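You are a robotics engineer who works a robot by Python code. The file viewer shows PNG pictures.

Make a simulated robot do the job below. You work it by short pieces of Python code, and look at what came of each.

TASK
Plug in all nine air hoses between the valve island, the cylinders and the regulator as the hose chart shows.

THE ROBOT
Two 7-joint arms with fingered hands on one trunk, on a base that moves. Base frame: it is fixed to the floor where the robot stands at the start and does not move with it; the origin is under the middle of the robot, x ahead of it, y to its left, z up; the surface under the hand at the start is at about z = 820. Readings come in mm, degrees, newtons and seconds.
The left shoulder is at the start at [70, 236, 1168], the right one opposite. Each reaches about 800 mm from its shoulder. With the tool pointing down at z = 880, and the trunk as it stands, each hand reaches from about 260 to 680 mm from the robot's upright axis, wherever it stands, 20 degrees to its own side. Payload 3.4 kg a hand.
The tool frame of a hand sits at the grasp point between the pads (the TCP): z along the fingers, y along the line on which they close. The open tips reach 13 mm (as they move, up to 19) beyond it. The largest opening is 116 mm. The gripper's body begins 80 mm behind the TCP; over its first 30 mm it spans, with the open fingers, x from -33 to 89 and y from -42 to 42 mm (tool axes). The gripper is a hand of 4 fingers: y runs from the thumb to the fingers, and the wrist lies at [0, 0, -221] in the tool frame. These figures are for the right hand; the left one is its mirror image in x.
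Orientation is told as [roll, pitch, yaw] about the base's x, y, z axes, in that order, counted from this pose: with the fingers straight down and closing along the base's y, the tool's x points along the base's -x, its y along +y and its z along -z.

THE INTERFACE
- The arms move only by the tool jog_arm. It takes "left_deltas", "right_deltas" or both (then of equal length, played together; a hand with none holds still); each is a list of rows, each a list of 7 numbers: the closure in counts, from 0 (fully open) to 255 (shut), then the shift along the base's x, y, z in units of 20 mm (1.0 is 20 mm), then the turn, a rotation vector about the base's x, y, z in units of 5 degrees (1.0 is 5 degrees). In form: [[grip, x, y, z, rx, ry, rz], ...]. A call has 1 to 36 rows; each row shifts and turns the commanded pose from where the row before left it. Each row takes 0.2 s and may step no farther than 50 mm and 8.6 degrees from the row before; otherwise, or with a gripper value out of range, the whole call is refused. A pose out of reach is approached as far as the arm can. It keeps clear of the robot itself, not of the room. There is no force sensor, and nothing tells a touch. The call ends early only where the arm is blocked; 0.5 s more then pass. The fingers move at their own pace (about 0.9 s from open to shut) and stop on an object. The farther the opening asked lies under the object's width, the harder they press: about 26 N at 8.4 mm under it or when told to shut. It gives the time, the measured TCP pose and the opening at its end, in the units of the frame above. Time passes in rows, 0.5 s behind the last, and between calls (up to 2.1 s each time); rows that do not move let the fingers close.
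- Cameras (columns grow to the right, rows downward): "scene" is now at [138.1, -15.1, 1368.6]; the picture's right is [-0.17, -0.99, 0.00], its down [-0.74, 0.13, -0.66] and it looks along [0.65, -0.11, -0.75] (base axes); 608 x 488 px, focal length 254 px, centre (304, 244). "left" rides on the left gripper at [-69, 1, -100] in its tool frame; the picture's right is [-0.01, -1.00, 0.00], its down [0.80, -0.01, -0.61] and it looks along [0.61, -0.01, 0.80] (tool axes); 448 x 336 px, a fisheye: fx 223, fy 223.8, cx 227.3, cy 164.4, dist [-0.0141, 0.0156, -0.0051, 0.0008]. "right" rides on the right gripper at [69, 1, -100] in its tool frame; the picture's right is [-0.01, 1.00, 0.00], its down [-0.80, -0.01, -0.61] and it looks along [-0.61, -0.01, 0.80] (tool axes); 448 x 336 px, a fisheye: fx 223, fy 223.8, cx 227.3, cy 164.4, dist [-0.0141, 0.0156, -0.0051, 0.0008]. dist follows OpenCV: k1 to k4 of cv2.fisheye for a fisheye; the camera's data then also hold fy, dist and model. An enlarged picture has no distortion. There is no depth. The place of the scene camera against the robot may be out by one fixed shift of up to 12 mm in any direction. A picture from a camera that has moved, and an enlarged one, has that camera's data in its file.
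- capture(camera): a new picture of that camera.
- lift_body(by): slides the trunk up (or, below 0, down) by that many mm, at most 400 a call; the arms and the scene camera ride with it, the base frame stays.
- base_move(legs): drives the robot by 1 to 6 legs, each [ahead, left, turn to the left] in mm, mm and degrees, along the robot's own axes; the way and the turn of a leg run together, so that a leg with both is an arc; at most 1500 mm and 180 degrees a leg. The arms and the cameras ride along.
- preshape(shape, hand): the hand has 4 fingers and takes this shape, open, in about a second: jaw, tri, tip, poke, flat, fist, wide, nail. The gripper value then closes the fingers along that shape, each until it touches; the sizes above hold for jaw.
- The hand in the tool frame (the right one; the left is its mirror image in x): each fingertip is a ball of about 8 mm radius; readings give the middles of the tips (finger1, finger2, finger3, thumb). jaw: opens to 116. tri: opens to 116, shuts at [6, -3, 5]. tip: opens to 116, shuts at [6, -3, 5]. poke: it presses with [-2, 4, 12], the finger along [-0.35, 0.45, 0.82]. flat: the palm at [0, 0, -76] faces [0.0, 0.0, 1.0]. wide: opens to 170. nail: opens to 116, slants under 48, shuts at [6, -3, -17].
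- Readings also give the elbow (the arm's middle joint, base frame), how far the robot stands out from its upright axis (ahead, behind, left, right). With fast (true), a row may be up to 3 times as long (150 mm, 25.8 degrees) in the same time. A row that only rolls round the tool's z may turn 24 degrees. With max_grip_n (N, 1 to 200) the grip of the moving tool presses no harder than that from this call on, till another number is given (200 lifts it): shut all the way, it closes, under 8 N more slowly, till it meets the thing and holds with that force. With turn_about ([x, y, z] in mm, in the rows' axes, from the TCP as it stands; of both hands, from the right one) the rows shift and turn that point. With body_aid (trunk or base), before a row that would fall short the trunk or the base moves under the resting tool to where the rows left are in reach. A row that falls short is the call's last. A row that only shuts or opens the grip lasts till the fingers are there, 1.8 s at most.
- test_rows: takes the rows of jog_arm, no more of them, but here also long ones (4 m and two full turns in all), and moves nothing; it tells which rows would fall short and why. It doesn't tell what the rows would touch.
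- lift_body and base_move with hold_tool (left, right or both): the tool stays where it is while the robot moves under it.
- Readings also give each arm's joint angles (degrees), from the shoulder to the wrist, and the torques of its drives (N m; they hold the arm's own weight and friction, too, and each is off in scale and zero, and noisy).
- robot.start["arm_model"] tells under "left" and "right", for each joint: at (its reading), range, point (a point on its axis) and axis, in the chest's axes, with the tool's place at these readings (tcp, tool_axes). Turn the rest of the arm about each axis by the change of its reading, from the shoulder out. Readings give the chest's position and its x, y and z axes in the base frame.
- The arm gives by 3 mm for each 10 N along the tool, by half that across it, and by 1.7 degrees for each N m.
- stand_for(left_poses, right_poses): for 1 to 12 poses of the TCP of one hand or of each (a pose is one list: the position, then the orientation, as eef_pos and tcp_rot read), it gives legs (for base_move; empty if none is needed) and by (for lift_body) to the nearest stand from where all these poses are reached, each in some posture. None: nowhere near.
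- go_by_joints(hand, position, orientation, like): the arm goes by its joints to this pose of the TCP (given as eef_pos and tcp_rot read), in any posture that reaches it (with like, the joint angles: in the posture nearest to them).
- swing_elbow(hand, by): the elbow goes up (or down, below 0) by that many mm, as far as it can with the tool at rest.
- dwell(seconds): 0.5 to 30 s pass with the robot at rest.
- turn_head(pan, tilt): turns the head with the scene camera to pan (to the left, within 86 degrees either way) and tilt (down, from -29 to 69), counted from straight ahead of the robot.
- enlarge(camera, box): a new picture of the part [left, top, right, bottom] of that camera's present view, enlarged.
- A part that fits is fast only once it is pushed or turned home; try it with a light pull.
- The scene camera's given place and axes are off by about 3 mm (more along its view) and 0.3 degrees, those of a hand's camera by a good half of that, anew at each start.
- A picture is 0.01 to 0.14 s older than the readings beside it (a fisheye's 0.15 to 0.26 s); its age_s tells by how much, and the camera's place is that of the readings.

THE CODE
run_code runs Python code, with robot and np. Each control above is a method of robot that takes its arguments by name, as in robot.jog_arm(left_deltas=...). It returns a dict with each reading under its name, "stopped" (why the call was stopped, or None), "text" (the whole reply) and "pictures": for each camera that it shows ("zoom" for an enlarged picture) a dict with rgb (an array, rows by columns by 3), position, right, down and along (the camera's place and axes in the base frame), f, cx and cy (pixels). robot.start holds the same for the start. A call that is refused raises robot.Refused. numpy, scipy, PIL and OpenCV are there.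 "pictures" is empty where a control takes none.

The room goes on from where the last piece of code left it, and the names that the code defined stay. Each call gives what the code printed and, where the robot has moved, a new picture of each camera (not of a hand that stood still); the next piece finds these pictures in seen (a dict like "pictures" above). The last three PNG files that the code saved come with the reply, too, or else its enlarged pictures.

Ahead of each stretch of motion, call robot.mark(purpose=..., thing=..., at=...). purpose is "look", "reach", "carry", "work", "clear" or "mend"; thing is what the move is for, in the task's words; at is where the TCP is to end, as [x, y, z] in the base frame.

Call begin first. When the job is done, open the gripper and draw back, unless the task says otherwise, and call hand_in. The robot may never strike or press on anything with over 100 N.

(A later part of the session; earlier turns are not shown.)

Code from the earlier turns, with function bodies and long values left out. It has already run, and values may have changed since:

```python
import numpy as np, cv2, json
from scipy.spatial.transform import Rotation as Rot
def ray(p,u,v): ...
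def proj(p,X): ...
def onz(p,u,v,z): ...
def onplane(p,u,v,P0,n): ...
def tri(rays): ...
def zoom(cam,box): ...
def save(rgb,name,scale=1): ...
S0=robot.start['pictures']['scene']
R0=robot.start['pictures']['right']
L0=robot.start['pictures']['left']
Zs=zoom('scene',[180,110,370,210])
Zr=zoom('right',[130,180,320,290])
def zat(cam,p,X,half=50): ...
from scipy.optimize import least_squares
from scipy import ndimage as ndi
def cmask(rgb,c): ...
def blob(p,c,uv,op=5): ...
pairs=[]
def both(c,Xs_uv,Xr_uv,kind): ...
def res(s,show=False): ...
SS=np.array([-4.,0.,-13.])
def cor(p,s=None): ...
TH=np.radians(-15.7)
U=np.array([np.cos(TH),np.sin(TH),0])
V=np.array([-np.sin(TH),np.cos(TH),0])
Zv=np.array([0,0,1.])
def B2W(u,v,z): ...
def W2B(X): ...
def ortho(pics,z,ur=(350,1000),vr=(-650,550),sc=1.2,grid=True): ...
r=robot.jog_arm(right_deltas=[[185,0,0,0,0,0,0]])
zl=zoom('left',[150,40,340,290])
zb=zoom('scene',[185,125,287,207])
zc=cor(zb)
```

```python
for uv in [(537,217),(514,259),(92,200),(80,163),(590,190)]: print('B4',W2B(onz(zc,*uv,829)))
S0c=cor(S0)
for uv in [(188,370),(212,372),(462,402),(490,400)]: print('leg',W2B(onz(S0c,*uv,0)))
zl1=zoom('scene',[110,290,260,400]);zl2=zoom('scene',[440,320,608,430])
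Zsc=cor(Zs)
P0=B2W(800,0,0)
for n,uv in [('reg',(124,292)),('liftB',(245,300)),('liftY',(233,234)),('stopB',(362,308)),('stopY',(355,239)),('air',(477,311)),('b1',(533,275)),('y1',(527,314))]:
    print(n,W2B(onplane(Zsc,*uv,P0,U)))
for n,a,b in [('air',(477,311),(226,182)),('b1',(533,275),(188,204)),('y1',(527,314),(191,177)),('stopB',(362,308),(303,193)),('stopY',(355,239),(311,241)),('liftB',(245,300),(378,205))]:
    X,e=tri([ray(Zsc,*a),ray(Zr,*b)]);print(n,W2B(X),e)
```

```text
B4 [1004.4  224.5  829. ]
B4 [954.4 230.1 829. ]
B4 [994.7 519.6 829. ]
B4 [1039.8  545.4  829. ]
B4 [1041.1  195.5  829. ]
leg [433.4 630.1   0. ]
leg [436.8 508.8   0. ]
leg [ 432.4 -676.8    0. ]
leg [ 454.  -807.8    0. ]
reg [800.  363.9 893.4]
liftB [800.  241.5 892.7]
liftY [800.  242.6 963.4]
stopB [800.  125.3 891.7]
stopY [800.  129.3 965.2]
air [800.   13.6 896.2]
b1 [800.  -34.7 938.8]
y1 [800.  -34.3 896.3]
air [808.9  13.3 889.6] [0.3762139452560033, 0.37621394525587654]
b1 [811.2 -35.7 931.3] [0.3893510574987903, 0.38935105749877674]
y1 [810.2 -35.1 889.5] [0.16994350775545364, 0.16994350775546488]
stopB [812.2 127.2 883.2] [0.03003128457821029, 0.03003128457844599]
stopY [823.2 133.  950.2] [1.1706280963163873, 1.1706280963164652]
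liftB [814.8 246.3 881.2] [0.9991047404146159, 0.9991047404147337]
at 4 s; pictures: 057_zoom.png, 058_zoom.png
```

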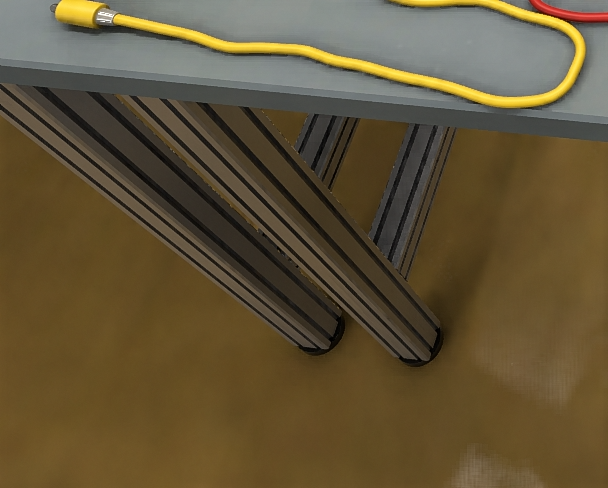

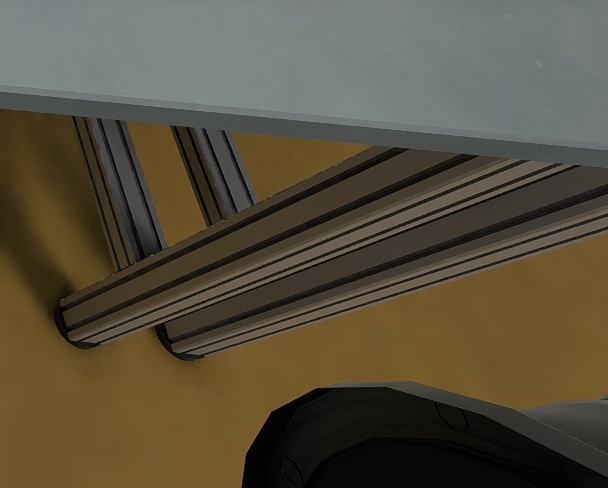

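```python
AM=robot.start['arm_model']
def _prep(h):
    m=AM[h];ax=np.array(m['axis']);ax=ax/np.linalg.norm(ax,axis=1)[:,None]
    return np.array(m['at']),np.array(m['range']),np.array(m['point']),ax,np.array(m['tcp']),np.array(m['tool_axes']).T
ARM={h:_prep(h) for h in('left','right')}
def rodr(a,t):
    K=np.array([[0,-a[2],a[1]],[a[2],0,-a[0]],[-a[1],a[0],0]]);return np.eye(3)+np.sin(t)*K+(1-np.cos(t))*K@K
def fk(h,q):
    at,rg,pt,ax,tcp,ta=ARM[h]
    R=np.eye(3);t=np.zeros(3);P=[];A=[]
    for i in range(7):
        P.append(R@pt[i]+t);A.append(R@ax[i])
        Ri=rodr(ax[i],np.radians(q[i]-at[i]))
        t=R@(pt[i]-Ri@pt[i])+t;R=R@Ri
    return R@tcp+t,R@ta,np.array(P),np.array(A)
def ik(h,p,R,q0,it=80,qref=None):
    rg=ARM[h][1];q=np.array(q0,float);mid=rg.mean(1);half=(rg[:,1]-rg[:,0])/2
    for k in range(it):
        x,Rx,P,A=fk(h,q)
        e=np.r_[(p-x)/200,Rot.from_matrix(R@Rx.T).as_rotvec()]
        J=np.vstack([np.cross(A,x-P).T/200,A.T])
        Ji=J.T@np.linalg.inv(J@J.T+1e-3*np.eye(6))
        dq=Ji@e
        if k<it-10:
            s=(q-mid)/half; g=-s**5*0.3
            dq=dq+(np.eye(7)-Ji@J)@g
        dq=np.degrees(dq);m=np.abs(dq).max()
        if m>20:dq*=20/m
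        q=np.clip(q+dq,rg[:,0],rg[:,1])
    x,Rx,P,A=fk(h,q)
    err=np.linalg.norm(p-x)+np.degrees(Rot.from_matrix(R@Rx.T).magnitude())*3
    return q,err,float(np.min(np.minimum(q-rg[:,0],rg[:,1]-q))),P[3]
RB=np.diag([-1.,1,-1])
def rpy2R(rpy): return Rot.from_euler('xyz',rpy,degrees=True).as_matrix()@RB
def R2rpy(R): return Rot.from_matrix(R@RB).as_euler('xyz',degrees=True)
def graspR(h,d,tilt=0.,roll=0.):
    d=np.array([d[0],d[1],0.]);d/=np.linalg.norm(d);t=np.radians(tilt)
    z=np.sin(t)*d-np.cos(t)*Zv; x=-np.cos(t)*d-np.sin(t)*Zv
    if h=='left':x=-x
    R=np.c_[x,np.cross(z,x),z]
    return rodr(d,np.radians(roll))@R
def PIN(h): return np.array([-19. if h=='right' else 19.,0,5])
def bd(a): a=np.radians(a);return np.cos(a)*U+np.sin(a)*V
def reach(h,base,uvz,ang,q0=None,roll=0):
    bu,bv,bh,cz=base
    R=graspR(h,bd(ang),4,roll);p=B2W(*uvz)-R@PIN(h)
    Rc=rodr(Zv,TH+np.radians(bh));c=B2W(bu,bv,cz)
    if q0 is None:q0=[60,50,-40,80,-30,90,100] if h=='left' else [60,50,40,80,30,90,100]
    return ik(h,Rc.T@(p-c),Rc.T@R,q0)
for h in('left','right'):
    q=r[h+'_joint angles'];print(fk(h,q)[0],np.array(r[h+'_eef_pos'])-r['chest position'])
for h,q0s in [('right',[[-4.2,146.6,30.5,115.1,-31.1,80.9,128.7],[60,50,40,80,30,90,100],[60,50,-40,80,-30,90,100],[100,30,-70,80,-60,100,100]]),('left',[[114.5,27.1,-73.6,91.9,-65,115.2,-16.2],[114.5,27.1,-73.6,91.9,-65,115.2,120],[114.5,27.1,-73.6,91.9,-65,115.2,-120]])]:
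    for q0 in q0s:
        for ang in (0,90,-90):
            print(h,ang,*reach(h,(230,0,0,1169),(790,-150 if h=='right' else 150,885) if ang==0 else (520,-300 if h=='right' else 300,830),ang,q0))
```

```text
[397.4  84.8  33.1] [399.7  85.1  30.2]
[ 354.7 -195.8  -10.1] [ 357.5 -196.2  -12.8]
right 0 [-66.  147.   50.6  84.8 -70.3  60.  138.5] 89.73949657793767 0.0 [ 295.2 -366.    82.5]
right 90 [  -2.3  102.4  -28.8  136.3 -101.2   56.8   45.6] 2.719595325359014e-13 7.686092918203315 [  94.2 -505.8   44.7]
right -90 [-36.9 147.   -7.4 139.2  24.5   4.4 150.6] 177.70572394694372 0.0 [ 226.4 -387.7  165.4]
right 0 [ 85.   33.5 -93.6  83.4 -96.4  80.7 140.6] 2.8103592414384994e-13 31.427583236673172 [ 310.2 -362.9  -22.1]
right 90 [125.6 -19.5 147.  135.4  90.7  39.6 172. ] 287.35089597174533 0.0 [ 295.1 -159.   134.2]
right -90 [ -8.8 -23.   14.2 140.3 150.3 115.  144.5] 44.996218628771814 0.0 [  56.3 -135.4 -255.6]
right 0 [ 85.6  33.5 -94.4  83.4 -95.9  80.3 140.6] 2.604058735993913e-13 31.381911655857294 [ 310.5 -362.8  -20.2]
right 90 [  18.4   97.8  -47.6  136.3 -103.4   62.1   44.2] 1.966601182330764e-13 7.68253521784473 [  80.7 -509.6   21.7]
right -90 [-36.9 147.   -7.4 139.2  24.5   4.4 150.6] 177.70463227102394 0.0 [ 226.4 -387.7  165.4]
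right 0 [ 85.7  33.5 -94.6  83.4 -95.8  80.2 140.6] 2.5761732971786005e-13 31.369076908238554 [ 310.5 -362.8  -19.6]
right 90 [  36.2   96.3  -64.5  136.3 -104.4   64.4   43.6] 3.031538006234663e-13 7.678590300288306 [  74.8 -510.4   11.1]
right -90 [  22.8   81.2  -49.1  140.1 -117.6   83.5  172. ] 198.02135299012883 0.0 [ 109.3 -502.7  -50.7]
left 0 [ 85.9  33.4 -94.8  83.3 -95.6  80.1 140.7] 4.1522851652301653e-13 31.29720129326728 [310.8 363.  -19.2]
left 90 [  51.2   82.9  -78.3  140.2 -116.    80.2 -120. ] 2.3595407380007834e-13 3.8203746905058154 [119.  504.5 -33.7]
left -90 [  39.6   96.1  -67.8  136.4 -104.6   64.9   43.6] 1.3492834074897146e-13 7.60653045726616 [ 74.2 511.3   9. ]
left 0 [ 85.8  33.4 -94.7  83.3 -95.7  80.2 140.7] 2.142001717064214e-13 31.30536135741619 [310.7 363.1 -19.6]
left 90 [  31.1   81.9  -57.7  140.2 -117.    82.5  172. ] 200.2371278113308 0.0 [112.8 503.9 -45.2]
left -90 [  37.9   96.1  -66.1  136.4 -104.5   64.7   43.7] 4.3648041576129993e-13 7.6068710225367795 [ 74.6 511.2   9.8]
left 0 [  91.2   32.7 -102.4   83.4  -90.8   76.  -172. ] 141.08452029269932 0.0 [312.7 360.8  -0.4]
left 90 [  51.6   83.   -78.8  140.2 -115.9   80.2 -120. ] 1.6550321528325416e-13 3.8202645737195837 [119.1 504.5 -33.5]
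left -90 [  39.    96.3  -67.4  136.7 -105.    64.5 -172. ] 432.68136873145534 0.0 [ 73.7 511.2   9.8]
at 4 s; pictures: none, as the robot has not moved
```

```python
import time
t0=time.time()
def table(ang,z,cz,aheads,lats):
    print('ang',ang,'z',z,'cz',cz);print('     ',' '.join('%5d'%l for l in lats))
    for a in aheads:
        row=[]
        for l in lats:
            q,e,m,el=reach('right',(0,0,0,cz),(a,l,z),ang,[70,60,-80,100,-90,80,140-ang])
            row.append('%5d'%m if e<1 else '    .')
        print('%5d'%a,' '.join(row))
lats=list(range(300,-601,-100))
table(0,885,1169,[650,600,550,500,450],lats)
table(90,830,1169,[400,300,200,130],lats)
table(90,830,1269,[400,300,200,130],lats)
table(180,830,1169,[400,300,200],lats)
print(time.time()-t0)
```

```text
ang 0 z 885 cz 1169
        300   200   100     0  -100  -200  -300  -400  -500  -600
  650     .     .     .     .    27    35    35    24     .     .
  600     .     .     .    21    35    35    35    35    33     .
  550     .     .     7    21    25    34    34    35    35     9
  500     .     .    11    10    16    27    33    34    35    35
  450     .     .     1     1     9    21    28    35    37    36
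ang 90 z 830 cz 1169
        300   200   100     0  -100  -200  -300  -400  -500  -600
  400     .     4    26    40    30    27    30    40    42    38
  300     .     7    27    21     9     5     9    21    38    45
  200     .     4    22     7     .     .     .     6    23    30
  130     .     .    15     1     .     .     .     0    14    22
ang 90 z 830 cz 1269
        300   200   100     0  -100  -200  -300  -400  -500  -600
  400     .     .    23    43    42    38    41    52    54    37
  300     .     5    27    33    22    18    22    32    49    59
  200     .     5    24    19     8     3     8    19    37    45
  130     .     3    21    14     2     .     2    14    32    39
ang 180 z 830 cz 1169
        300   200   100     0  -100  -200  -300  -400  -500  -600
  400     .     .    17    36    36    34    34    35    36    35
  300     .     .    20    32    19    13    14    22    37    46
  200     .     .    17    17     2     .     .     5    22    32
16.122608423233032
at 4 s; pictures: none, as the robot has not moved
```

```python
def table2(ang,z,cz,aheads,lats,seeds):
    print('ang',ang,'z',z,'cz',cz);print('     ',' '.join('%5d'%l for l in lats))
    for a in aheads:
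        row=[]
        for l in lats:
            best=-1
            for s_ in seeds:
                q,e,m,el=reach('right',(0,0,0,cz),(a,l,z),ang,s_)
                if e<1 and q[6]>0: best=max(best,m)
            row.append('%5d'%best if best>=0 else '    .')
        print('%5d'%a,' '.join(row))
table2(-90,830,1169,[400,300,200,100],[-300,-400,-500,-600,-700],[[70,60,-80,100,-90,80,160],[0,60,0,100,-60,100,160]])
table2(-45,830,1169,[500,400,300,200],[-100,-200,-300,-400,-500,-600,-700],[[70,60,-80,100,-90,80,160],[0,60,0,100,-60,100,160]])
for bu in (280,310,340):
  for cz in (1100,1169):
    for pu in (954,1004):
        print(bu,cz,pu,*reach('left',(bu,50,0,cz),(pu,228,831),-90,[70,60,-80,100,-90,80,50]))
```

```text
ang -90 z 830 cz 1169
       -300  -400  -500  -600  -700
  400     .     .     .    11    21
  300     .     .     0     7    20
  200     .     .     6    13    27
  100     .     .     5    13    23
ang -45 z 830 cz 1169
       -100  -200  -300  -400  -500  -600  -700
  500     .     .     0    12    29    41     .
  400     .     .     0     7    24    43    44
  300     .     .     1     9    22    35    46
  200     .     .     .     .    11    20    31
280 1100 954 [ 84.7   9.3 -86.6  22.  -90.7  84.9  12.4] 30.988090408063414 20.0 [341.  252.5 -22.7]
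280 1100 1004 [ 84.4   9.4 -85.6  22.  -92.3  84.3  12.3] 80.8239190493614 20.00000000000001 [340.9 253.  -23.6]
280 1169 954 [ 77.9   9.3 -86.7  22.  -92.   78.4  12.1] 40.71993363045028 20.0 [336.3 252.5 -55.1]
280 1169 1004 [ 77.9   9.4 -86.3  22.  -92.8  78.2  12. ] 90.80802917355994 20.0 [336.3 253.  -55.2]
310 1100 954 [ 85.2   7.3 -88.6  18.4 -88.3  85.1  10.8] 1.9497361843335435e-06 16.35471017555674 [341.5 242.8 -21.4]
310 1100 1004 [ 84.6   9.3 -86.   22.  -91.5  84.7  12.3] 50.860333344797745 20.0 [340.9 252.7 -23.1]
310 1169 954 [ 78.1  11.2 -88.3  25.7 -90.6  78.1  14. ] 12.784088737855319 23.6644176258543 [335.7 261.4 -54.9]
310 1169 1004 [ 77.9   9.3 -86.5  22.  -92.4  78.3  12.1] 60.716774840189416 20.0 [336.3 252.7 -55.1]
340 1100 954 [ 86.6  23.3 -93.1  49.  -85.8  83.   25.4] 1.6259730019680122e-13 32.04966836047731 [329.4 318.4 -16.5]
340 1100 1004 [ 84.8   9.3 -87.   22.  -90.2  85.   12.4] 21.095775003715996 20.0 [341.  252.3 -22.4]
340 1169 954 [ 78.3  19.9 -90.6  42.4 -90.3  77.5  22.2] 2.49410624320632e-13 37.54837137520903 [328.9 302.6 -53.4]
340 1169 1004 [ 77.9   9.3 -86.9  22.  -91.7  78.4  12.2] 30.75022911618509 20.0 [336.3 252.4 -55.1]
at 4 s; pictures: none, as the robot has not moved
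```

```python
def ev(h,base,tg):
    out=[]
    for uvz,ang in tg:
        a=(ang-base[2]) if h=='right' else -(ang-base[2])
        q,e,m,el=reach(h,base,uvz,ang,[70,60,-80,100,-90,80,140-a])
        out.append(int(m) if e<1 else -int(e))
    return out
tg=[((466,-88,830),-90),((418,-84,830),-90),((795,13,888),0),((795,365,883),0)]
for base in [(200,0,0,1169),(200,40,0,1169),(180,0,0,1169),(200,0,0,1220),(200,0,-15,1169),(200,0,15,1169),(200,40,-10,1169),(180,40,-10,1169)]:
    print(base,ev('left',base,tg))
```

```text
(200, 0, 0, 1169) [28, 24, 25, 35]
(200, 40, 0, 1169) [20, 18, 16, 35]
(180, 0, 0, 1169) [29, 27, 20, 35]
(200, 0, 0, 1220) [29, 27, 23, 40]
(200, 0, -15, 1169) [19, 14, 19, 35]
(200, 0, 15, 1169) [14, 14, -168, 27]
(200, 40, -10, 1169) [31, 26, 22, 34]
(180, 40, -10, 1169) [32, 28, 27, 35]
at 4 s; pictures: none, as the robot has not moved
```

```python
last=r
def upd(r):
    global last
    last=r
    if r.get('stopped'): print('STOPPED',r['stopped'])
    return r
def base_to(bu,bv,bh,**kw):
    x,y,hd=last['robot x, y, heading'];T=B2W(bu,bv,0)[:2]
    a=np.radians(hd);d=np.array([[np.cos(a),np.sin(a)],[-np.sin(a),np.cos(a)]])@(T-[x,y])
    th=TH+np.radians(bh)-a
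    if abs(th)>1e-3:
        Vm=np.array([[np.sin(th),-(1-np.cos(th))],[1-np.cos(th),np.sin(th)]])/th;d=np.linalg.solve(Vm,d)
    r=upd(robot.base_move(legs=[[float(d[0]),float(d[1]),float(np.degrees(th))]],**kw))
    x,y,hd=r['robot x, y, heading'];print('base',W2B([x,y,0])[:2],round(hd-np.degrees(TH),1))
    return r
robot.mark(purpose='reach',thing='red air hose',at=[float(x) for x in B2W(466,-67,835)])
base_to(190,0,0)
upd(robot.turn_head(pan=0,tilt=55))
print(last['text'])
```

```text
base [189.1  -1.8] -0.1
t: 7.0
left_eef_pos: [594.9, -82.0, 1200.6]
left_tcp_rot: [0.0, -0.1, -15.8]
left_width: 116.1
left_shape: jaw
left_fingertips: [[-18.6, 66.3, 4.2], [19.7, 66.1, 4.9], [18.6, -65.7, 5.7], [-19.6, -66.1, 5.0]]
left_joint angles: [114.5, 27.0, -73.6, 91.8, -65.0, 115.2, -16.3]
left_joint torques: [10.12, 0.22, 2.43, -3.1, 0.07, -0.14, -0.06]
left_elbow: [563.2, 187.5, 1281.4]
right_eef_pos: [475.8, -340.1, 1156.9]
right_tcp_rot: [0.1, 0.1, -15.8]
right_width: 30.9
right_shape: tip
right_fingertips: [[18.5, 24.1, 5.5], [-18.8, 23.7, 5.1], [-19.3, -24.0, 4.2], [18.9, -23.9, 5.0]]
right_joint angles: [-4.1, 146.6, 30.6, 115.1, -31.0, 81.0, 128.7]
right_joint torques: [5.94, 2.69, 3.61, -5.31, 0.06, 0.13, -0.03]
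right_elbow: [188.7, -444.8, 1400.0]
trunk travel left (down, up): [-675.0, 265.0]
robot x, y, heading: [181.6, -52.8, -15.8]
stands out: [499.0, 263.0, 406.0, 449.0]
chest position: [187.1, -54.6, 1167.9]
chest axes: [[0.962, -0.273, -0.0023], [0.273, 0.962, 0.0004], [0.0021, -0.001, 1.0]]
head pan, tilt: [0.0, 55.0]
at 7 s; pictures: scene, right, left
```

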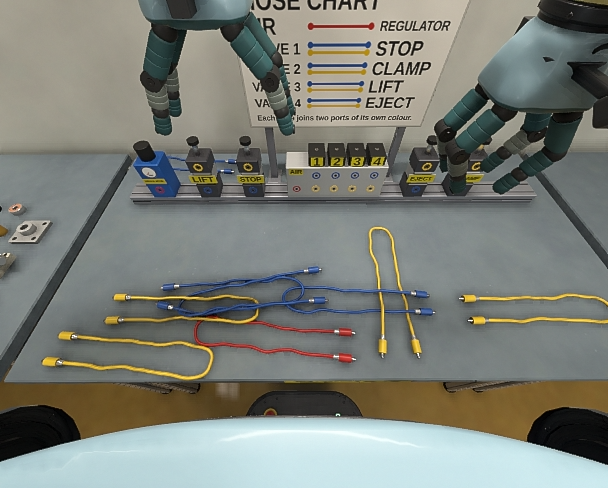

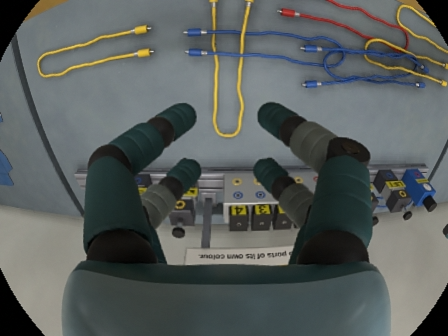

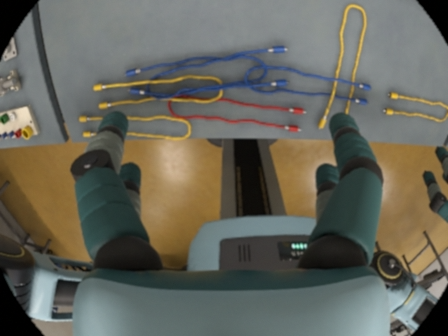

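```python
PL={'Y1f':('y',461,472),'Y1n':('y',413,475),'Y2f':('y',543,397),'Y2n':('y',492,393),'Y3l':('y',440,-158),'Y3r':('y',438,-223),'Y4f':('y',537,-365),'Y4n':('y',489,-365),
'Rf':('r',466,-88),'Rn':('r',418,-84),'B1f':('b',567,300),'B1n':('b',525,297),'B2f':('b',610,-28),'B2n':('b',535,-40),'B3f':('b',548,-262),'B3n':('b',509,-263)}
PO={'REG':('r',365,886),'LIFTb':('b',245,885),'LIFTy':('y',245,956),'STOPb':('b',127,885),'STOPy':('y',127,956),'AIR':('r',13,889),
'V1y':('y',-35,889),'V2y':('y',-83,889),'V3y':('y',-131,889),'V4y':('y',-179,889),'V1b':('b',-35,931),'V2b':('b',-83,931),'V3b':('b',-131,931),'V4b':('b',-179,931),
'EJECTb':('b',-295,885),'EJECTy':('y',-295,956),'CLAMPb':('b',-413,885),'CLAMPy':('y',-413,956)}
def robR():
    return rodr(Zv,np.radians(last['robot x, y, heading'][2]))
def scor(p): return cor(p,robR()@SS)
def zoomX(cam,X,mm=30,base=None):
    p=base or robot.capture(camera=cam)['pictures'][cam]
    pc=scor(p) if cam=='scene' else p
    u,v=proj(pc,X);dist=np.linalg.norm(X-p['position'])
    W,H=(608,488) if cam=='scene' else (448,336)
    if not(8<u<W-8 and 8<v<H-8): return None
    hw=max(mm*p['f']/dist,51 if cam=='scene' else 24);hh=hw*H/W if cam=='scene' else hw
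    u=np.clip(u,hw,W-hw);v=np.clip(v,hh,H-hh)
    return zoom(cam,[u-hw,v-hh,u+hw,v+hh])
def crop(p,uv,h=50):
    im=cv2.copyMakeBorder(np.ascontiguousarray(p['rgb']).astype(np.uint8),h,h,h,h,cv2.BORDER_CONSTANT)
    x,y=int(round(uv[0])),int(round(uv[1]));c=im[y:y+2*h,x:x+2*h].copy()
    return c
def sheet(ims,n,name):
    h=max(i.shape[0] for i in ims);w=max(i.shape[1] for i in ims)
    S=np.zeros((h*((len(ims)+n-1)//n),w*min(n,len(ims)),3),np.uint8)
    for k,i in enumerate(ims): S[k//n*h:k//n*h+i.shape[0],k%n*w:k%n*w+i.shape[1]]=i
    save(S,name)
OBS=[];ims=[]
cur={c:robot.capture(camera=c)['pictures'][c] for c in('scene','left','right')}
for cam in cur:
    for n,(c,a,b) in list(PL.items())+list(PO.items()):
        if n in PO and cam=='left':continue
        X=B2W(a,b,829) if n in PL else B2W(810,a,b)
        z=zoomX(cam,X,30,cur[cam])
        if z is None: continue
        uv=proj(scor(z) if cam=='scene' else z,X)
        try: pc,m=blob(z,c,uv,op=7 if n in PL else 3)
        except Exception: continue
        if np.linalg.norm(pc-uv)>45: continue
        im=crop(z,pc);cv2.circle(im,(50,50),2,(255,255,255),-1);cv2.putText(im,'%d %s%s'%(len(OBS),cam[0],n),(1,11),0,0.4,(255,255,255),1);ims.append(im)
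        q={k:v for k,v in z.items() if k!='rgb'}
        OBS.append((n,cam,1,ray(q,*pc)))
sheet(ims,12,'s.png')
```

```text
at 7 s; pictures: s.png
```

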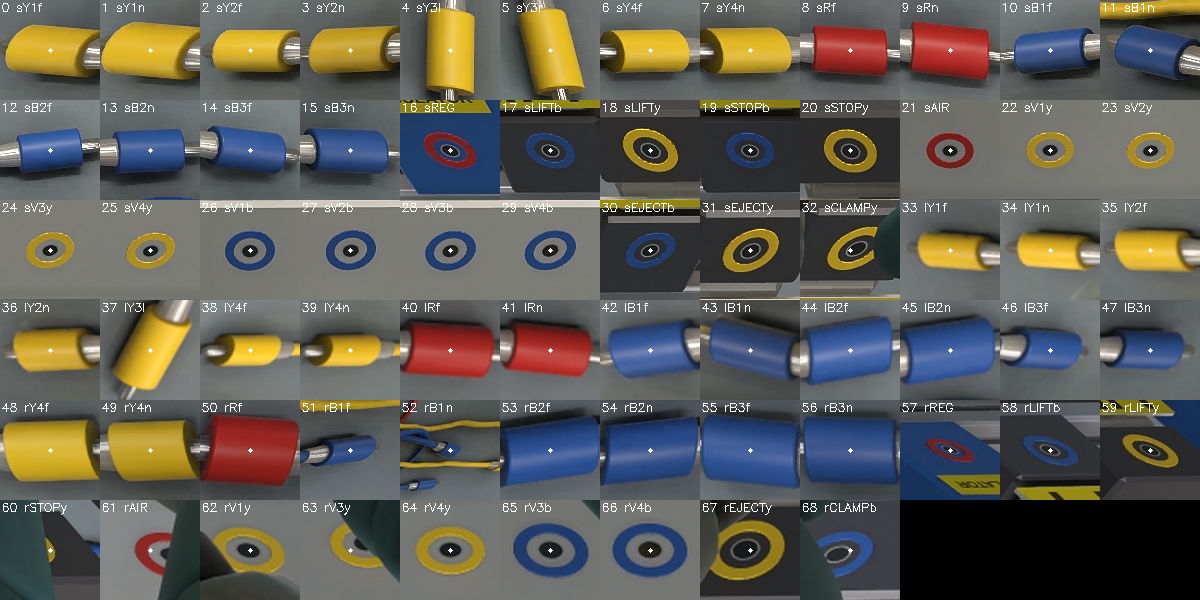

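```python
bad={32,52,51,60,61,62,63,67,68,38,39,46,47}
OB=[o for i,o in enumerate(OBS) if i not in bad]
for n,(r1,r2,k) in zip(['Y3l','Y3r','Rn','Rf','Y4n','Y4f','Y1n','Y1f','B2f','AIR','V1b','V1y','STOPb','STOPy'],pairs):
    OB+= [(n,'scene',0,r1),(n,'right',0,r2)]
def camR(p): return np.c_[p['right'],p['down'],p['along']]
VR={('scene',0):camR(S0),('right',0):camR(R0),('scene',1):camR(cur['scene']),('left',1):camR(cur['left']),('right',1):camR(cur['right'])}
RR={0:np.eye(3),1:robR()}
names=[n for n in list(PL)+list(PO) if any(o[0]==n for o in OB)]
X0=np.array([B2W(PL[n][1],PL[n][2],829) if n in PL else B2W(810,PO[n][1],PO[n][2]) for n in names])
cams=['scene','left','right'];views=list(VR)
def unpack(x):
    X=x[:3*len(names)].reshape(-1,3);k=3*len(names)
    C=x[k:k+18].reshape(3,6);k+=18;Vw=x[k:k+6*len(views)].reshape(-1,6);k+=6*len(views)
    return X,C,Vw,x[k:k+3],x[k+3:]
def bres(x):
    X,C,Vw,sh,pl=unpack(x);out=[]
    for n,cam,st,(o,d) in OB:
        Rc=VR[(cam,st)];c=C[cams.index(cam)];w=Vw[views.index((cam,st))]
        o2=o+Rc@c[:3]+w[:3]+(RR[st]@sh if cam=='scene' else 0)
        d2=d+np.cross(np.radians(Rc@c[3:]+w[3:]),d)
        e=X[names.index(n)]-o2
        out+=list(np.cross(e,d2)/(0.4 if n in PL else 0.2))
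    out+=list((C/np.array([[3]*3+[.3]*3,[1.7]*3+[.17]*3,[1.7]*3+[.17]*3])).ravel())+list((Vw/np.array([.5]*3+[.07]*3)).ravel())+list(sh/8)
    un=np.array([np.cos(pl[2]),np.sin(pl[2]),0])
    for i,n in enumerate(names):
        if n in PL: out.append((X[i,2]-pl[0])/0.4)
        else: out.append((X[i]@un-pl[1])/0.3)
    return np.array(out)
sol=least_squares(bres,np.r_[X0.ravel(),np.zeros(18+30),SS,829,810,TH],loss='soft_l1')
X,C,Vw,sh,pl=unpack(sol.x)
print('cost',sol.cost,len(sol.fun));print(np.round(C,2).tolist());print(np.round(Vw,2).tolist());print(sh,pl[:2],np.degrees(pl[2]))
for n,x in zip(names,X): print(n,W2B(x))
save(np.zeros((8,8,3)),'s.png')
```

```text
cost 32.06199549142835 335
[[-0.41, 1.41, 0.61, -0.27, -0.22, -0.24], [1.24, -1.35, -1.31, 0.05, -0.04, -0.0], [0.11, -0.33, -0.36, -0.01, 0.18, -0.14]]
[[0.12, 0.26, 0.39, 0.02, 0.02, 0.02], [0.23, -0.0, -0.02, -0.04, 0.01, -0.0], [-0.21, -0.21, -0.44, -0.02, -0.01, -0.01], [0.1, -0.12, 0.02, 0.0, -0.01, -0.0], [-0.27, 0.08, 0.03, 0.04, -0.03, 0.03]]
[-3.3 -1.4 -9.1] [828.5 820.1] -15.131192335418033
Y1f [455.3 471.1 828.5]
Y1n [407.7 474.7 828.4]
Y2f [536.6 396.5 828.5]
Y2n [486.6 392.6 828.5]
Y3l [ 436.7 -155.9  829.1]
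Y3r [ 436.9 -221.2  828.5]
Y4f [ 536.5 -361.   828.4]
Y4n [ 488.7 -362.2  828.4]
Rf [464.  -86.2 828.3]
Rn [416.1 -81.6 828.3]
B1f [561.5 299.5 828.5]
B1n [516.7 297.2 829.1]
B2f [605.4 -25.  828.3]
B2n [530.6 -36.3 828.9]
B3f [ 545.6 -259.5  828.6]
B3n [ 506.3 -259.5  828.6]
REG [816.4 378.  878.6]
LIFTb [817.6 252.8 876.5]
LIFTy [817.6 252.9 950.7]
STOPb [818.8 132.6 876.4]
STOPy [818.8 132.7 950.6]
AIR [819.9  17.4 880.3]
V1y [820.4 -32.8 880.2]
V2y [820.9 -81.  880. ]
V3y [ 821.4 -129.2  879.9]
V4y [ 821.9 -177.5  879.7]
V1b [820.5 -32.8 924.3]
V2b [820.9 -80.9 924.1]
V3b [ 821.4 -129.2  924. ]
V4b [ 821.9 -177.4  923.9]
EJECTb [ 823.1 -299.1  875.6]
EJECTy [ 823.1 -299.1  950. ]
at 7 s; pictures: s.png
```

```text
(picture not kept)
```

```python
LM={n:x.copy() for n,x in zip(names,X)}
TH=float(pl[2]);U=np.array([np.cos(TH),np.sin(TH),0]);V=np.array([-np.sin(TH),np.cos(TH),0])
for n,x in LM.items(): print(n,W2B(x),end='; ')
CAL={c:C[i].copy() for i,c in enumerate(cams)};SS=sh.copy()
def cal(cam,p):
    q=dict(p);Rc=camR(p);c=CAL[cam]
    q['position']=np.array(p['position'])+Rc@c[:3]+(robR()@SS if cam=='scene' else 0)
    R2=Rot.from_rotvec(np.radians(Rc@c[3:])).as_matrix()@Rc
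    q['right'],q['down'],q['along']=R2.T
    return q
GR={'left':0,'right':185}
def pose(h): return np.array(last[h+'_eef_pos'],float),rpy2R(last[h+'_tcp_rot'])
def cnt(w): return int(np.clip(round(255*(1-w/116.)),0,255))
def mkrows(p0,R0,g0,wps,v=42.,w=7.5,blend=25.,acc=0.45,vend=None):
    # wps: (pos,R,grip)
    P=[p0]+[np.array(a[0],float) for a in wps];Rs=[R0]+[a[1] for a in wps];G=[g0]+[a[2] for a in wps]
    rel=[Rot.from_matrix(Rs[i+1]@Rs[i].T).as_rotvec() for i in range(len(wps))]
    L=[max(np.linalg.norm(P[i+1]-P[i])/v,np.degrees(np.linalg.norm(rel[i]))/w,1e-3) for i in range(len(wps))]
    S=np.r_[0,np.cumsum(L)];T=S[-1]
    def lin(s):
        i=min(np.searchsorted(S,s,'right')-1,len(L)-1);f=(s-S[i])/L[i]
        return P[i]+f*(P[i+1]-P[i]),Rot.from_rotvec(rel[i]*f).as_matrix()@Rs[i],G[i]+f*(G[i+1]-G[i])
    def at(s):
        p,R,g=lin(s)
        for i in range(1,len(L)):
            b=min(blend/v,L[i-1]/2,L[i]/2)
            if abs(s-S[i])<b:
                f=(s-S[i]+b)/(2*b);p=(1-f)**2*lin(S[i]-b)[0]+2*f*(1-f)*P[i]+f*f*lin(S[i]+b)[0]
        return p,R,g
    ta=min(1/acc,np.sqrt(T/acc));vm=acc*ta;tt=T/vm+ta;n=max(1,int(np.ceil(tt-0.3)))
    rows=[];pp,Rp=p0,R0
    for k in range(1,n+1):
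        t=tt*k/n
        s=0.5*acc*t*t if t<ta else (T-0.5*acc*(tt-t)**2 if t>tt-ta else vm*(t-ta/2))
        p,R,g=at(min(s,T))
        rows.append([float(round(g))]+[float(x) for x in (p-pp)/20]+[float(x) for x in np.degrees(Rot.from_matrix(R@Rp.T).as_rotvec())/5]);pp,Rp=p,R
    return rows
def show(h):
    p,R=pose(h);pin=p+R@PIN(h);d=R[:,0]*(1 if h=='left' else -1)
    print(h,'pinch',W2B(pin),'ang %.1f tilt %.1f roll %.1f'%(np.degrees(np.arctan2(d@V,d@U)),np.degrees(np.arcsin(d[2])),np.degrees(np.arcsin(R[2,1]))),'w',last[h+'_width'],'q',np.round(last[h+'_joint angles']).astype(int).tolist(),'el',W2B(last[h+'_elbow']),'t',last['t'])
def test(h,rows):
    t=robot.test_rows(**{h+'_deltas':rows[:36]});return t['text']
def run(h,rows,**kw):
    for i in range(0,len(rows),36):
        r=upd(robot.jog_arm(**{h+'_deltas':rows[i:i+36]},**kw))
        if r.get('stopped'): break
    GR[h]=rows[-1][0];show(h);return r
def plan(h,wps,**kw):
    p,R=pose(h);return mkrows(p,R,GR[h],wps,**kw)
def tcp(h,pinch,R): return np.asarray(pinch)-R@PIN(h)
def mark(purpose,thing,at): robot.mark(purpose=purpose,thing=thing,at=[float(x) for x in at])
h='left';d=bd(-93);Rg=graspR(h,d,2)
pin=LM['Rf']-3*d+[0,0,1.5]
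wps=[(tcp(h,pin+[0,0,130],Rg),Rg,cnt(40)),(tcp(h,pin+[0,0,40],Rg),Rg,cnt(32))]
rows=plan(h,wps);print(len(rows));print(test(h,rows))
```

```text
Y1f [460.  466.5 828.5]; Y1n [412.4 470.6 828.4]; Y2f [540.5 391.2 828.5]; Y2n [490.5 387.7 828.5]; Y3l [ 435.1 -160.2  829.1]; Y3r [ 434.7 -225.6  828.5]; Y4f [ 532.9 -366.4  828.4]; Y4n [ 485.  -367.1  828.4]; Rf [463.1 -90.8 828.3]; Rn [415.2 -85.7 828.3]; B1f [564.5 293.9 828.5]; B1n [519.7 292.1 829.1]; B2f [605.1 -31.  828.3]; B2n [530.2 -41.6 828.9]; B3f [ 543.  -264.9  828.6]; B3n [ 503.6 -264.5  828.6]; REG [820.1 369.9 878.6]; LIFTb [820.1 244.7 876.5]; LIFTy [820.1 244.8 950.7]; STOPb [820.1 124.5 876.4]; STOPy [820.1 124.5 950.6]; AIR [820.    9.2 880.3]; V1y [820.1 -40.9 880.2]; V2y [820.1 -89.1 880. ]; V3y [ 820.1 -137.3  879.9]; V4y [ 820.1 -185.6  879.7]; V1b [820.1 -40.9 924.3]; V2b [820.1 -89.1 924.1]; V3b [ 820.1 -137.3  924. ]; V4b [ 820.1 -185.6  923.9]; EJECTb [ 820.1 -307.3  875.6]; EJECTy [ 820.1 -307.2  950. ]; 16
every row is in reach
left fingertips at the last pose, as now bent (base frame): [[372.0, -150.0, 868.0], [360.0, -186.0, 870.0], [486.0, -227.0, 870.0], [498.0, -191.0, 868.0]]
at 7 s; pictures: scene
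```

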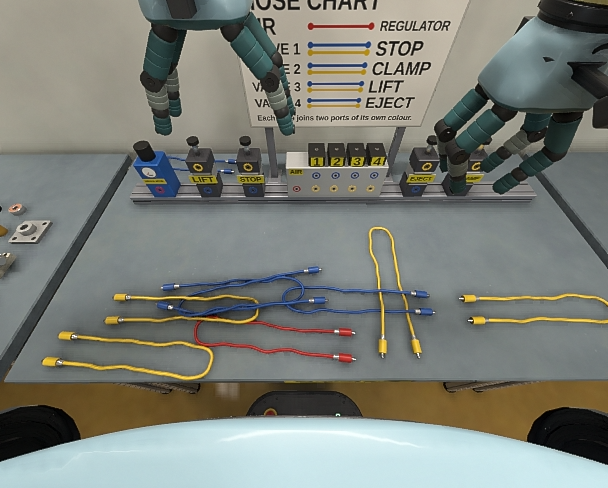

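```python
PR,PLEN=8.5,25.
def subcontour(p,c,uv,op=7):
    _,m=blob(p,c,uv,op=op)
    cs,_=cv2.findContours(m.astype(np.uint8),cv2.RETR_EXTERNAL,cv2.CHAIN_APPROX_NONE)
    pts=max(cs,key=len)[:,0,:].astype(float)
    # outward normals
    sm=ndi.gaussian_filter1d(pts,3,axis=0,mode='wrap');tg=np.roll(sm,-1,0)-np.roll(sm,1,0);tg/=np.linalg.norm(tg,axis=1)[:,None]+1e-9
    nr=np.c_[tg[:,1],-tg[:,0]]
    if np.mean(np.sum(nr*(pts-pts.mean(0)),1))<0:nr=-nr
    im=ndi.gaussian_filter(p['rgb'].astype(float),(0.7,0.7,0))
    ch={'r':im[...,0]-(im[...,1]+im[...,2])/2,'y':(im[...,0]+im[...,1])/2-im[...,2],'b':im[...,2]-(im[...,0]+im[...,1])/2}[c]
    ts=np.arange(-5,5.01,0.25);Q=sm[:,None,:]+ts[None,:,None]*nr[:,None,:]
    pr=ndi.map_coordinates(ch,[Q[...,1],Q[...,0]],order=1,mode='nearest')
    g=np.clip(-np.gradient(pr,axis=1),0,None);g=np.clip(g-0.5*g.max(1,keepdims=True),0,None)
    off=(g*ts).sum(1)/(g.sum(1)+1e-9)
    out=sm+off[:,None]*nr
    Qo=out+6*nr;oc=np.stack([ndi.map_coordinates(im[...,k],[Qo[:,1],Qo[:,0]],order=1,mode='nearest') for k in range(3)],1)
    H,W=m.shape;ok=(out[:,0]>3)&(out[:,0]<W-4)&(out[:,1]>3)&(out[:,1]<H-4)
    teal=((oc[:,1]-oc[:,0])>0.28*oc[:,1])&(oc[:,1]>0.8*oc[:,2])
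    return out,ok&~teal
ANG=np.linspace(0,2*np.pi,72,endpoint=False)
def dirv(yaw,pit): return np.cos(np.radians(pit))*bd(yaw)+np.sin(np.radians(pit))*Zv
def circ(cen,d,r):
    a=np.cross(d,Zv);a/=np.linalg.norm(a);b=np.cross(a,d)
    return cen+r*(np.cos(ANG)[:,None]*a+np.sin(ANG)[:,None]*b)
def hullpts(p,cen,d,r,L):
    uv=proj(p,np.r_[circ(cen+d*L/2,d,r),circ(cen-d*L/2,d,r)])
    from scipy.spatial import ConvexHull
    return ConvexHull(uv),uv
def fitplug(viewsl,cen,yaw,pit=0.,zfix=None,pfix=None,dims=False,extra=None):
    def f(x):
        r_,L_=(x[5],x[6]) if dims else (PR,PLEN);d=dirv(x[3],x[4]);out=[]
        for p,pts in viewsl:
            hl,_=hullpts(p,x[:3],d,r_,L_)
            sd=(pts@hl.equations[:,:2].T+hl.equations[:,2]).max(1)*np.linalg.norm(x[:3]-p['position'])/p['f']
            out.append(sd/0.1*np.sqrt(60/len(pts)))
        if zfix is not None: out.append([(x[2]-zfix)/0.1])
        if pfix is not None: out.append([(x[4]-pfix)/0.3])
        if extra: out.append(extra(x))
        return np.concatenate(out)
    x0=np.r_[cen,yaw,pit,PR,PLEN] if dims else np.r_[cen,yaw,pit]
    s=least_squares(f,x0,loss='soft_l1',f_scale=3,diff_step=None,x_scale=1.)
    s=least_squares(f,s.x,loss='cauchy',f_scale=1)
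    return s.x,float(np.median(np.abs(s.fun)))
PINL=10.
def drawplug(p,x,pts=None,r_=None,L_=None):
    im=np.ascontiguousarray(p['rgb']).astype(np.uint8).copy();d=dirv(x[3],x[4]);r_=r_ or PR;L_=L_ or PLEN
    hl,uv=hullpts(p,x[:3],d,r_,L_)
    cv2.polylines(im,[np.round(uv[hl.vertices]*8).astype(np.int32)],True,(0,255,0),1,cv2.LINE_AA,3)
    for k in (L_/2,L_/2+PINL,-L_/2,-L_/2-10):
        a=proj(p,x[:3]+d*k);cv2.drawMarker(im,tuple(np.round(a).astype(int).tolist()),(255,0,255),cv2.MARKER_CROSS,7,1)
    if pts is not None:
        for a in pts[::6]: im[int(round(a[1])),int(round(a[0]))]=(255,255,255)
    return im
def pview(cam,c,X,mm=28,base=None,op=7):
    z=cal(cam,zoomX(cam,X,mm,base));pts,ok=subcontour(z,c,proj(z,X),op)
    return z,pts[ok]
vs=[pview(cam,'r',LM['Rf']) for cam in('scene','left')]
x,e=fitplug(vs,LM['Rf'],-90,0,zfix=828.4,pfix=0,dims=True);print(W2B(x[:3]),x[3:],e)
d=bd(x[3]);Rg=graspR(h,d,2);pin=x[:3]-3*d+[0,0,1.5]
wps=[(tcp(h,pin+[0,0,130],Rg),Rg,cnt(40)),(tcp(h,pin+[0,0,40],Rg),Rg,cnt(32))]
mark('reach','red air hose, first plug',tcp(h,pin,Rg))
run(h,plan(h,wps))
v2=pview('left','r',x[:3])
x2,e=fitplug([v2],x[:3],x[3],0,zfix=828.4,pfix=0,dims=True);print(W2B(x2[:3]),x2[3:],e)
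sheet([drawplug(vs[0][0],x,vs[0][1],x[5],x[6]),drawplug(v2[0],x2,v2[1],x2[5],x2[6])],2,'s.png')
```

```text
[463.1 -90.4 828.5] [-94.1  -0.6   7.2  22.3] 0.685794296224242
left pinch [460.6 -87.8 870.1] ang -94.3 tilt 2.0 roll 0.0 w 32.0 q [112, -3, -117, 115, -80, 55, 106] el [ 519.4  189.7 1256.9] t 11.5
[464.2 -87.9 828.4] [-94.5  29.7   7.2  22. ] 0.6489858442460847
at 12 s; pictures: scene, left, s.png
```

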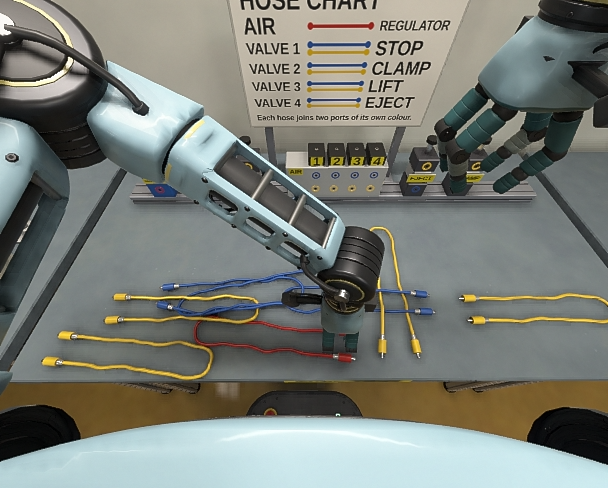

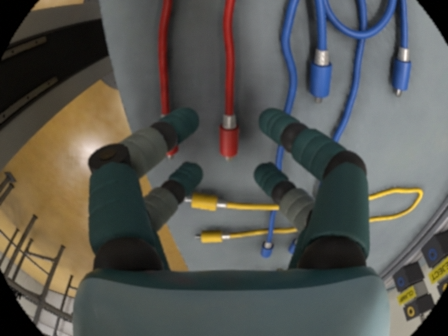

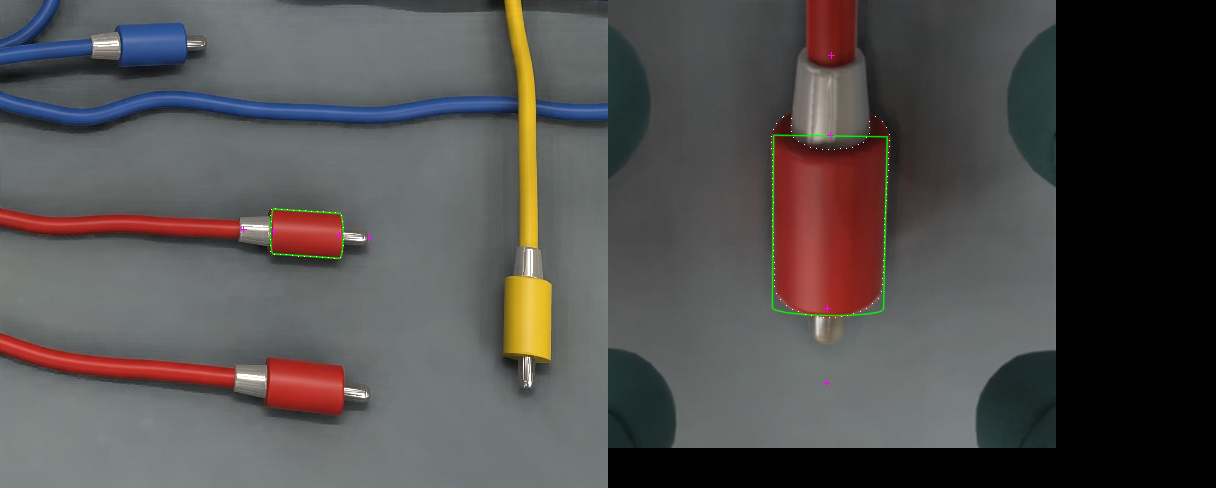

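```python
from scipy.spatial import ConvexHull
DIM=np.array([7.25,22.,4.7,3.8,9.])
def hull2(p,c1,r1,c2,r2,d):
    uv=proj(p,np.r_[circ(c1,d,r1),circ(c2,d,r2)]);return ConvexHull(uv),uv
def sdist(hl,pts): return (pts@hl.equations[:,:2].T+hl.equations[:,2]).max(1)
def rob(e): return np.sign(e)*np.sqrt(np.log1p(e*e))
def fitplug(viewsl,cen,yaw,pit=0.,zfix=None,pfix=None,dims=False,extra=None):
    def f(x,sc):
        D=DIM.copy()
        if dims: D[:3]=x[5:8]
        d=dirv(x[3],x[4]);out=[];c=x[:3]
        for p,pts in viewsl:
            hb,_=hull2(p,c+d*D[1]/2,D[0],c-d*D[1]/2,D[0],d);hf,_=hull2(p,c-d*D[1]/2,D[2],c-d*(D[1]/2+D[4]),D[3],d)
            sd=sdist(hb,pts)
            if (p['position']-(c-d*D[1]/2))@d<0: sd=np.maximum(sd,-sdist(hf,pts))
            sd=sd*np.linalg.norm(c-p['position'])/p['f']
            out.append(rob(sd/sc)*sc/0.1*np.sqrt(60/len(pts)))
        if zfix is not None: out.append([(x[2]-zfix)/0.05])
        if pfix is not None: out.append([(x[4]-pfix)/0.3])
        if dims: out.append([(x[7]-DIM[2])/0.5])
        if extra: out.append(extra(x))
        return np.concatenate(out)
    x=np.r_[cen,yaw,pit,DIM[:3]] if dims else np.r_[cen,yaw,pit]
    for sc in (3,0.6,0.12):
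        s=least_squares(f,x,args=(sc,),diff_step=None);x=s.x
    n=len(viewsl[-1][1])
    return x,round(float(np.median(np.abs(s.fun))*0.1/np.sqrt(60/n)),3)
PINL=8.
def drawplug(p,x,pts=None):
    im=np.ascontiguousarray(p['rgb']).astype(np.uint8).copy();d=dirv(x[3],x[4]);D=DIM.copy();c=x[:3]
    if len(x)>5:D[:3]=x[5:8]
    for hl,uv in (hull2(p,c+d*D[1]/2,D[0],c-d*D[1]/2,D[0],d),hull2(p,c-d*D[1]/2,D[2],c-d*(D[1]/2+D[4]),D[3],d)):
        cv2.polylines(im,[np.round(uv[hl.vertices]*8).astype(np.int32)],True,(0,255,0),1,cv2.LINE_AA,3)
    for k in (D[1]/2,D[1]/2+PINL):
        a=proj(p,c+d*k);cv2.drawMarker(im,tuple(np.round(a).astype(int).tolist()),(255,0,255),cv2.MARKER_CROSS,7,1)
    if pts is not None:
        for a in pts[::6]: im[int(round(a[1])),int(round(a[0]))]=(255,255,255)
    return im
xa,e=fitplug(vs[:1],x[:3],-94,0,zfix=828.4,pfix=0,dims=True);print(W2B(xa[:3]),np.round(xa[3:],2).tolist(),e)
x2,e=fitplug([v2],x[:3],x[3],0,zfix=828.4,dims=True);print(W2B(x2[:3]),np.round(x2[3:],2).tolist(),e)
x3,e=fitplug([v2],x[:3],x[3],0,zfix=828.4,pfix=0,dims=True);print(W2B(x3[:3]),np.round(x3[3:],2).tolist(),e)
# fingertips as seen by the left camera
zf=cal('left',zoom('left',[150,85,310,215]))
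p,R=pose('left');im=np.ascontiguousarray(zf['rgb']).copy()
print(last['left_fingertips'])
for t in last['left_fingertips']:
    c=p+R@np.array(t);dd=c-zf['position'];dd/=np.linalg.norm(dd)
    uv=proj(zf,circ(c,dd,8.));cv2.polylines(im,[np.round(uv*8).astype(np.int32)],True,(0,255,0),1,cv2.LINE_AA,3)
sheet([drawplug(vs[0][0],xa,vs[0][1]),drawplug(v2[0],x3,v2[1]),im],3,'s.png')
```

```text
[463.2 -89.8 828.4] [-94.11, 0.06, 7.28, 23.81, 5.74] 0.039
[464.3 -86.3 828.4] [-94.03, 3.37, 7.18, 22.54, 4.8] 0.034
[464.3 -86.  828.4] [-93.97, 0.04, 7.18, 23.29, 4.83] 0.027
[[-18.4, 22.6, 4.6], [18.8, 24.1, 5.4], [18.6, -24.0, 3.7], [-18.6, -23.8, 3.7]]
at 12 s; pictures: s.png
```

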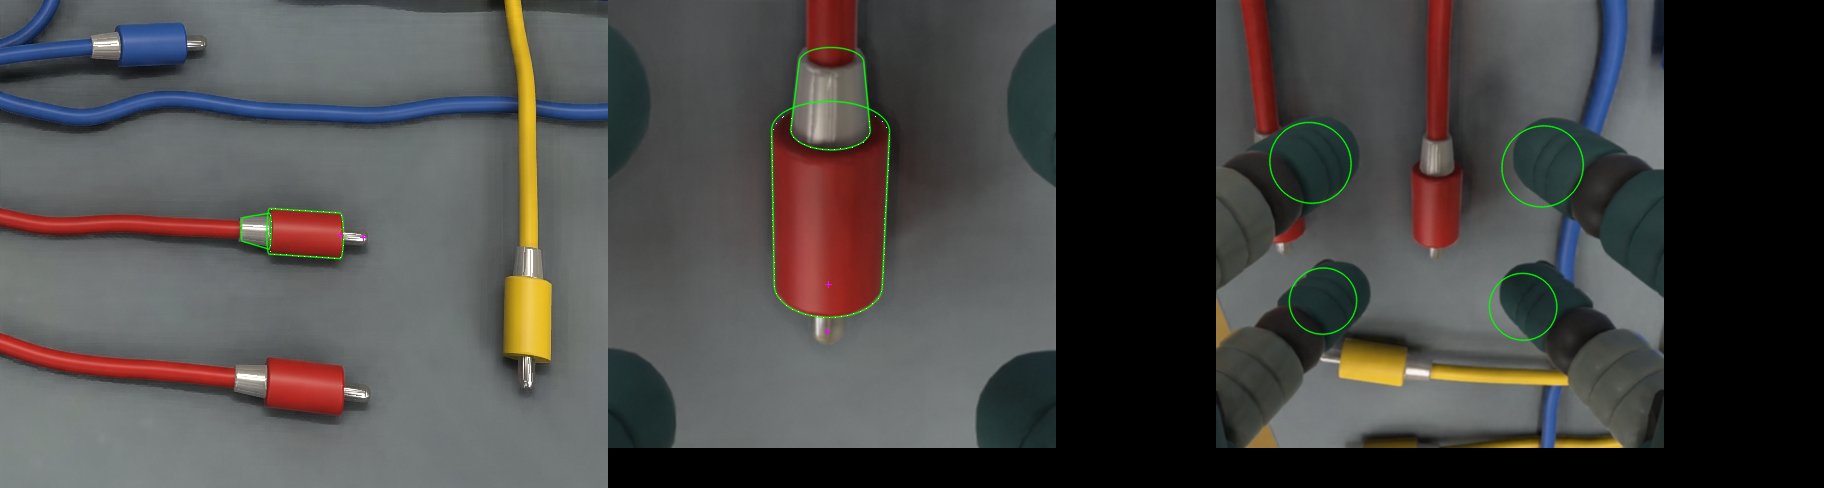

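```python
def tealmask(rgb):
    im=ndi.gaussian_filter(rgb.astype(float),(1,1,0))
    return ((im[...,1]-im[...,0])>0.3*im[...,1])&(im[...,1]>0.8*im[...,2])
ims=[];TIPO={}
for hh in('left','right'):
    zf=zoom(hh,[160,90,295,200]);p,R=pose(hh);im=np.ascontiguousarray(zf['rgb']).copy();m=tealmask(zf['rgb'])
    m=ndi.binary_opening(m,iterations=2);offs=[]
    for t in last[hh+'_fingertips']:
        c=p+R@np.array(t);dd=c-zf['position'];dist=np.linalg.norm(dd);dd/=dist
        uv=proj(zf,circ(c,dd,8.));c2=uv.mean(0);rad=np.linalg.norm(uv-c2,axis=1).mean()
        sg=1 if c2[0]<zf['rgb'].shape[1]/2 else -1
        pts=[]
        for a in np.radians(np.arange(-50,41,5)):
            e=np.array([sg*np.cos(a),np.sin(a)]);ts=np.arange(0.3*rad,1.8*rad,0.25);Q=c2+ts[:,None]*e
            pr=ndi.map_coordinates(m.astype(float),[Q[:,1],Q[:,0]],order=1);k=np.argmax(pr<0.5);pts.append(Q[k])
        pts=np.array(pts);s_=least_squares(lambda c_:np.linalg.norm(pts-c_,axis=1)-rad*7.6/8,c2,loss='soft_l1')
        o=(s_.x-c2)*dist/zf['f'];offs.append(o);print(hh,t,np.round(o,2).tolist(),np.round(np.abs(s_.fun).mean(),2))
        cv2.circle(im,tuple(np.round(s_.x).astype(int).tolist()),int(rad*7.6/8),(0,255,0),1)
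    TIPO[hh]=-np.mean(offs,0);print(hh,'camera offset',np.round(TIPO[hh],2).tolist());ims.append(im)
sheet(ims,2,'s.png')
```

```text
left [-18.4, 22.6, 4.6] [0.46, 0.22] 0.69
left [18.8, 24.1, 5.4] [2.06, -0.43] 0.71
left [18.6, -24.0, 3.7] [1.47, -3.63] 3.51
left [-18.6, -23.8, 3.7] [4.5, 3.33] 1.26
left camera offset [-2.12, 0.13]
right [18.5, 24.1, 5.5] [-1.15, -0.32] 0.26
right [-18.8, 23.7, 5.1] [-0.88, -1.15] 3.47
right [-19.3, -24.0, 4.2] [-1.38, -2.37] 0.31
right [18.9, -23.9, 5.0] [-1.28, -0.36] 0.24
right camera offset [1.17, 1.05]
at 12 s; pictures: s.png
```

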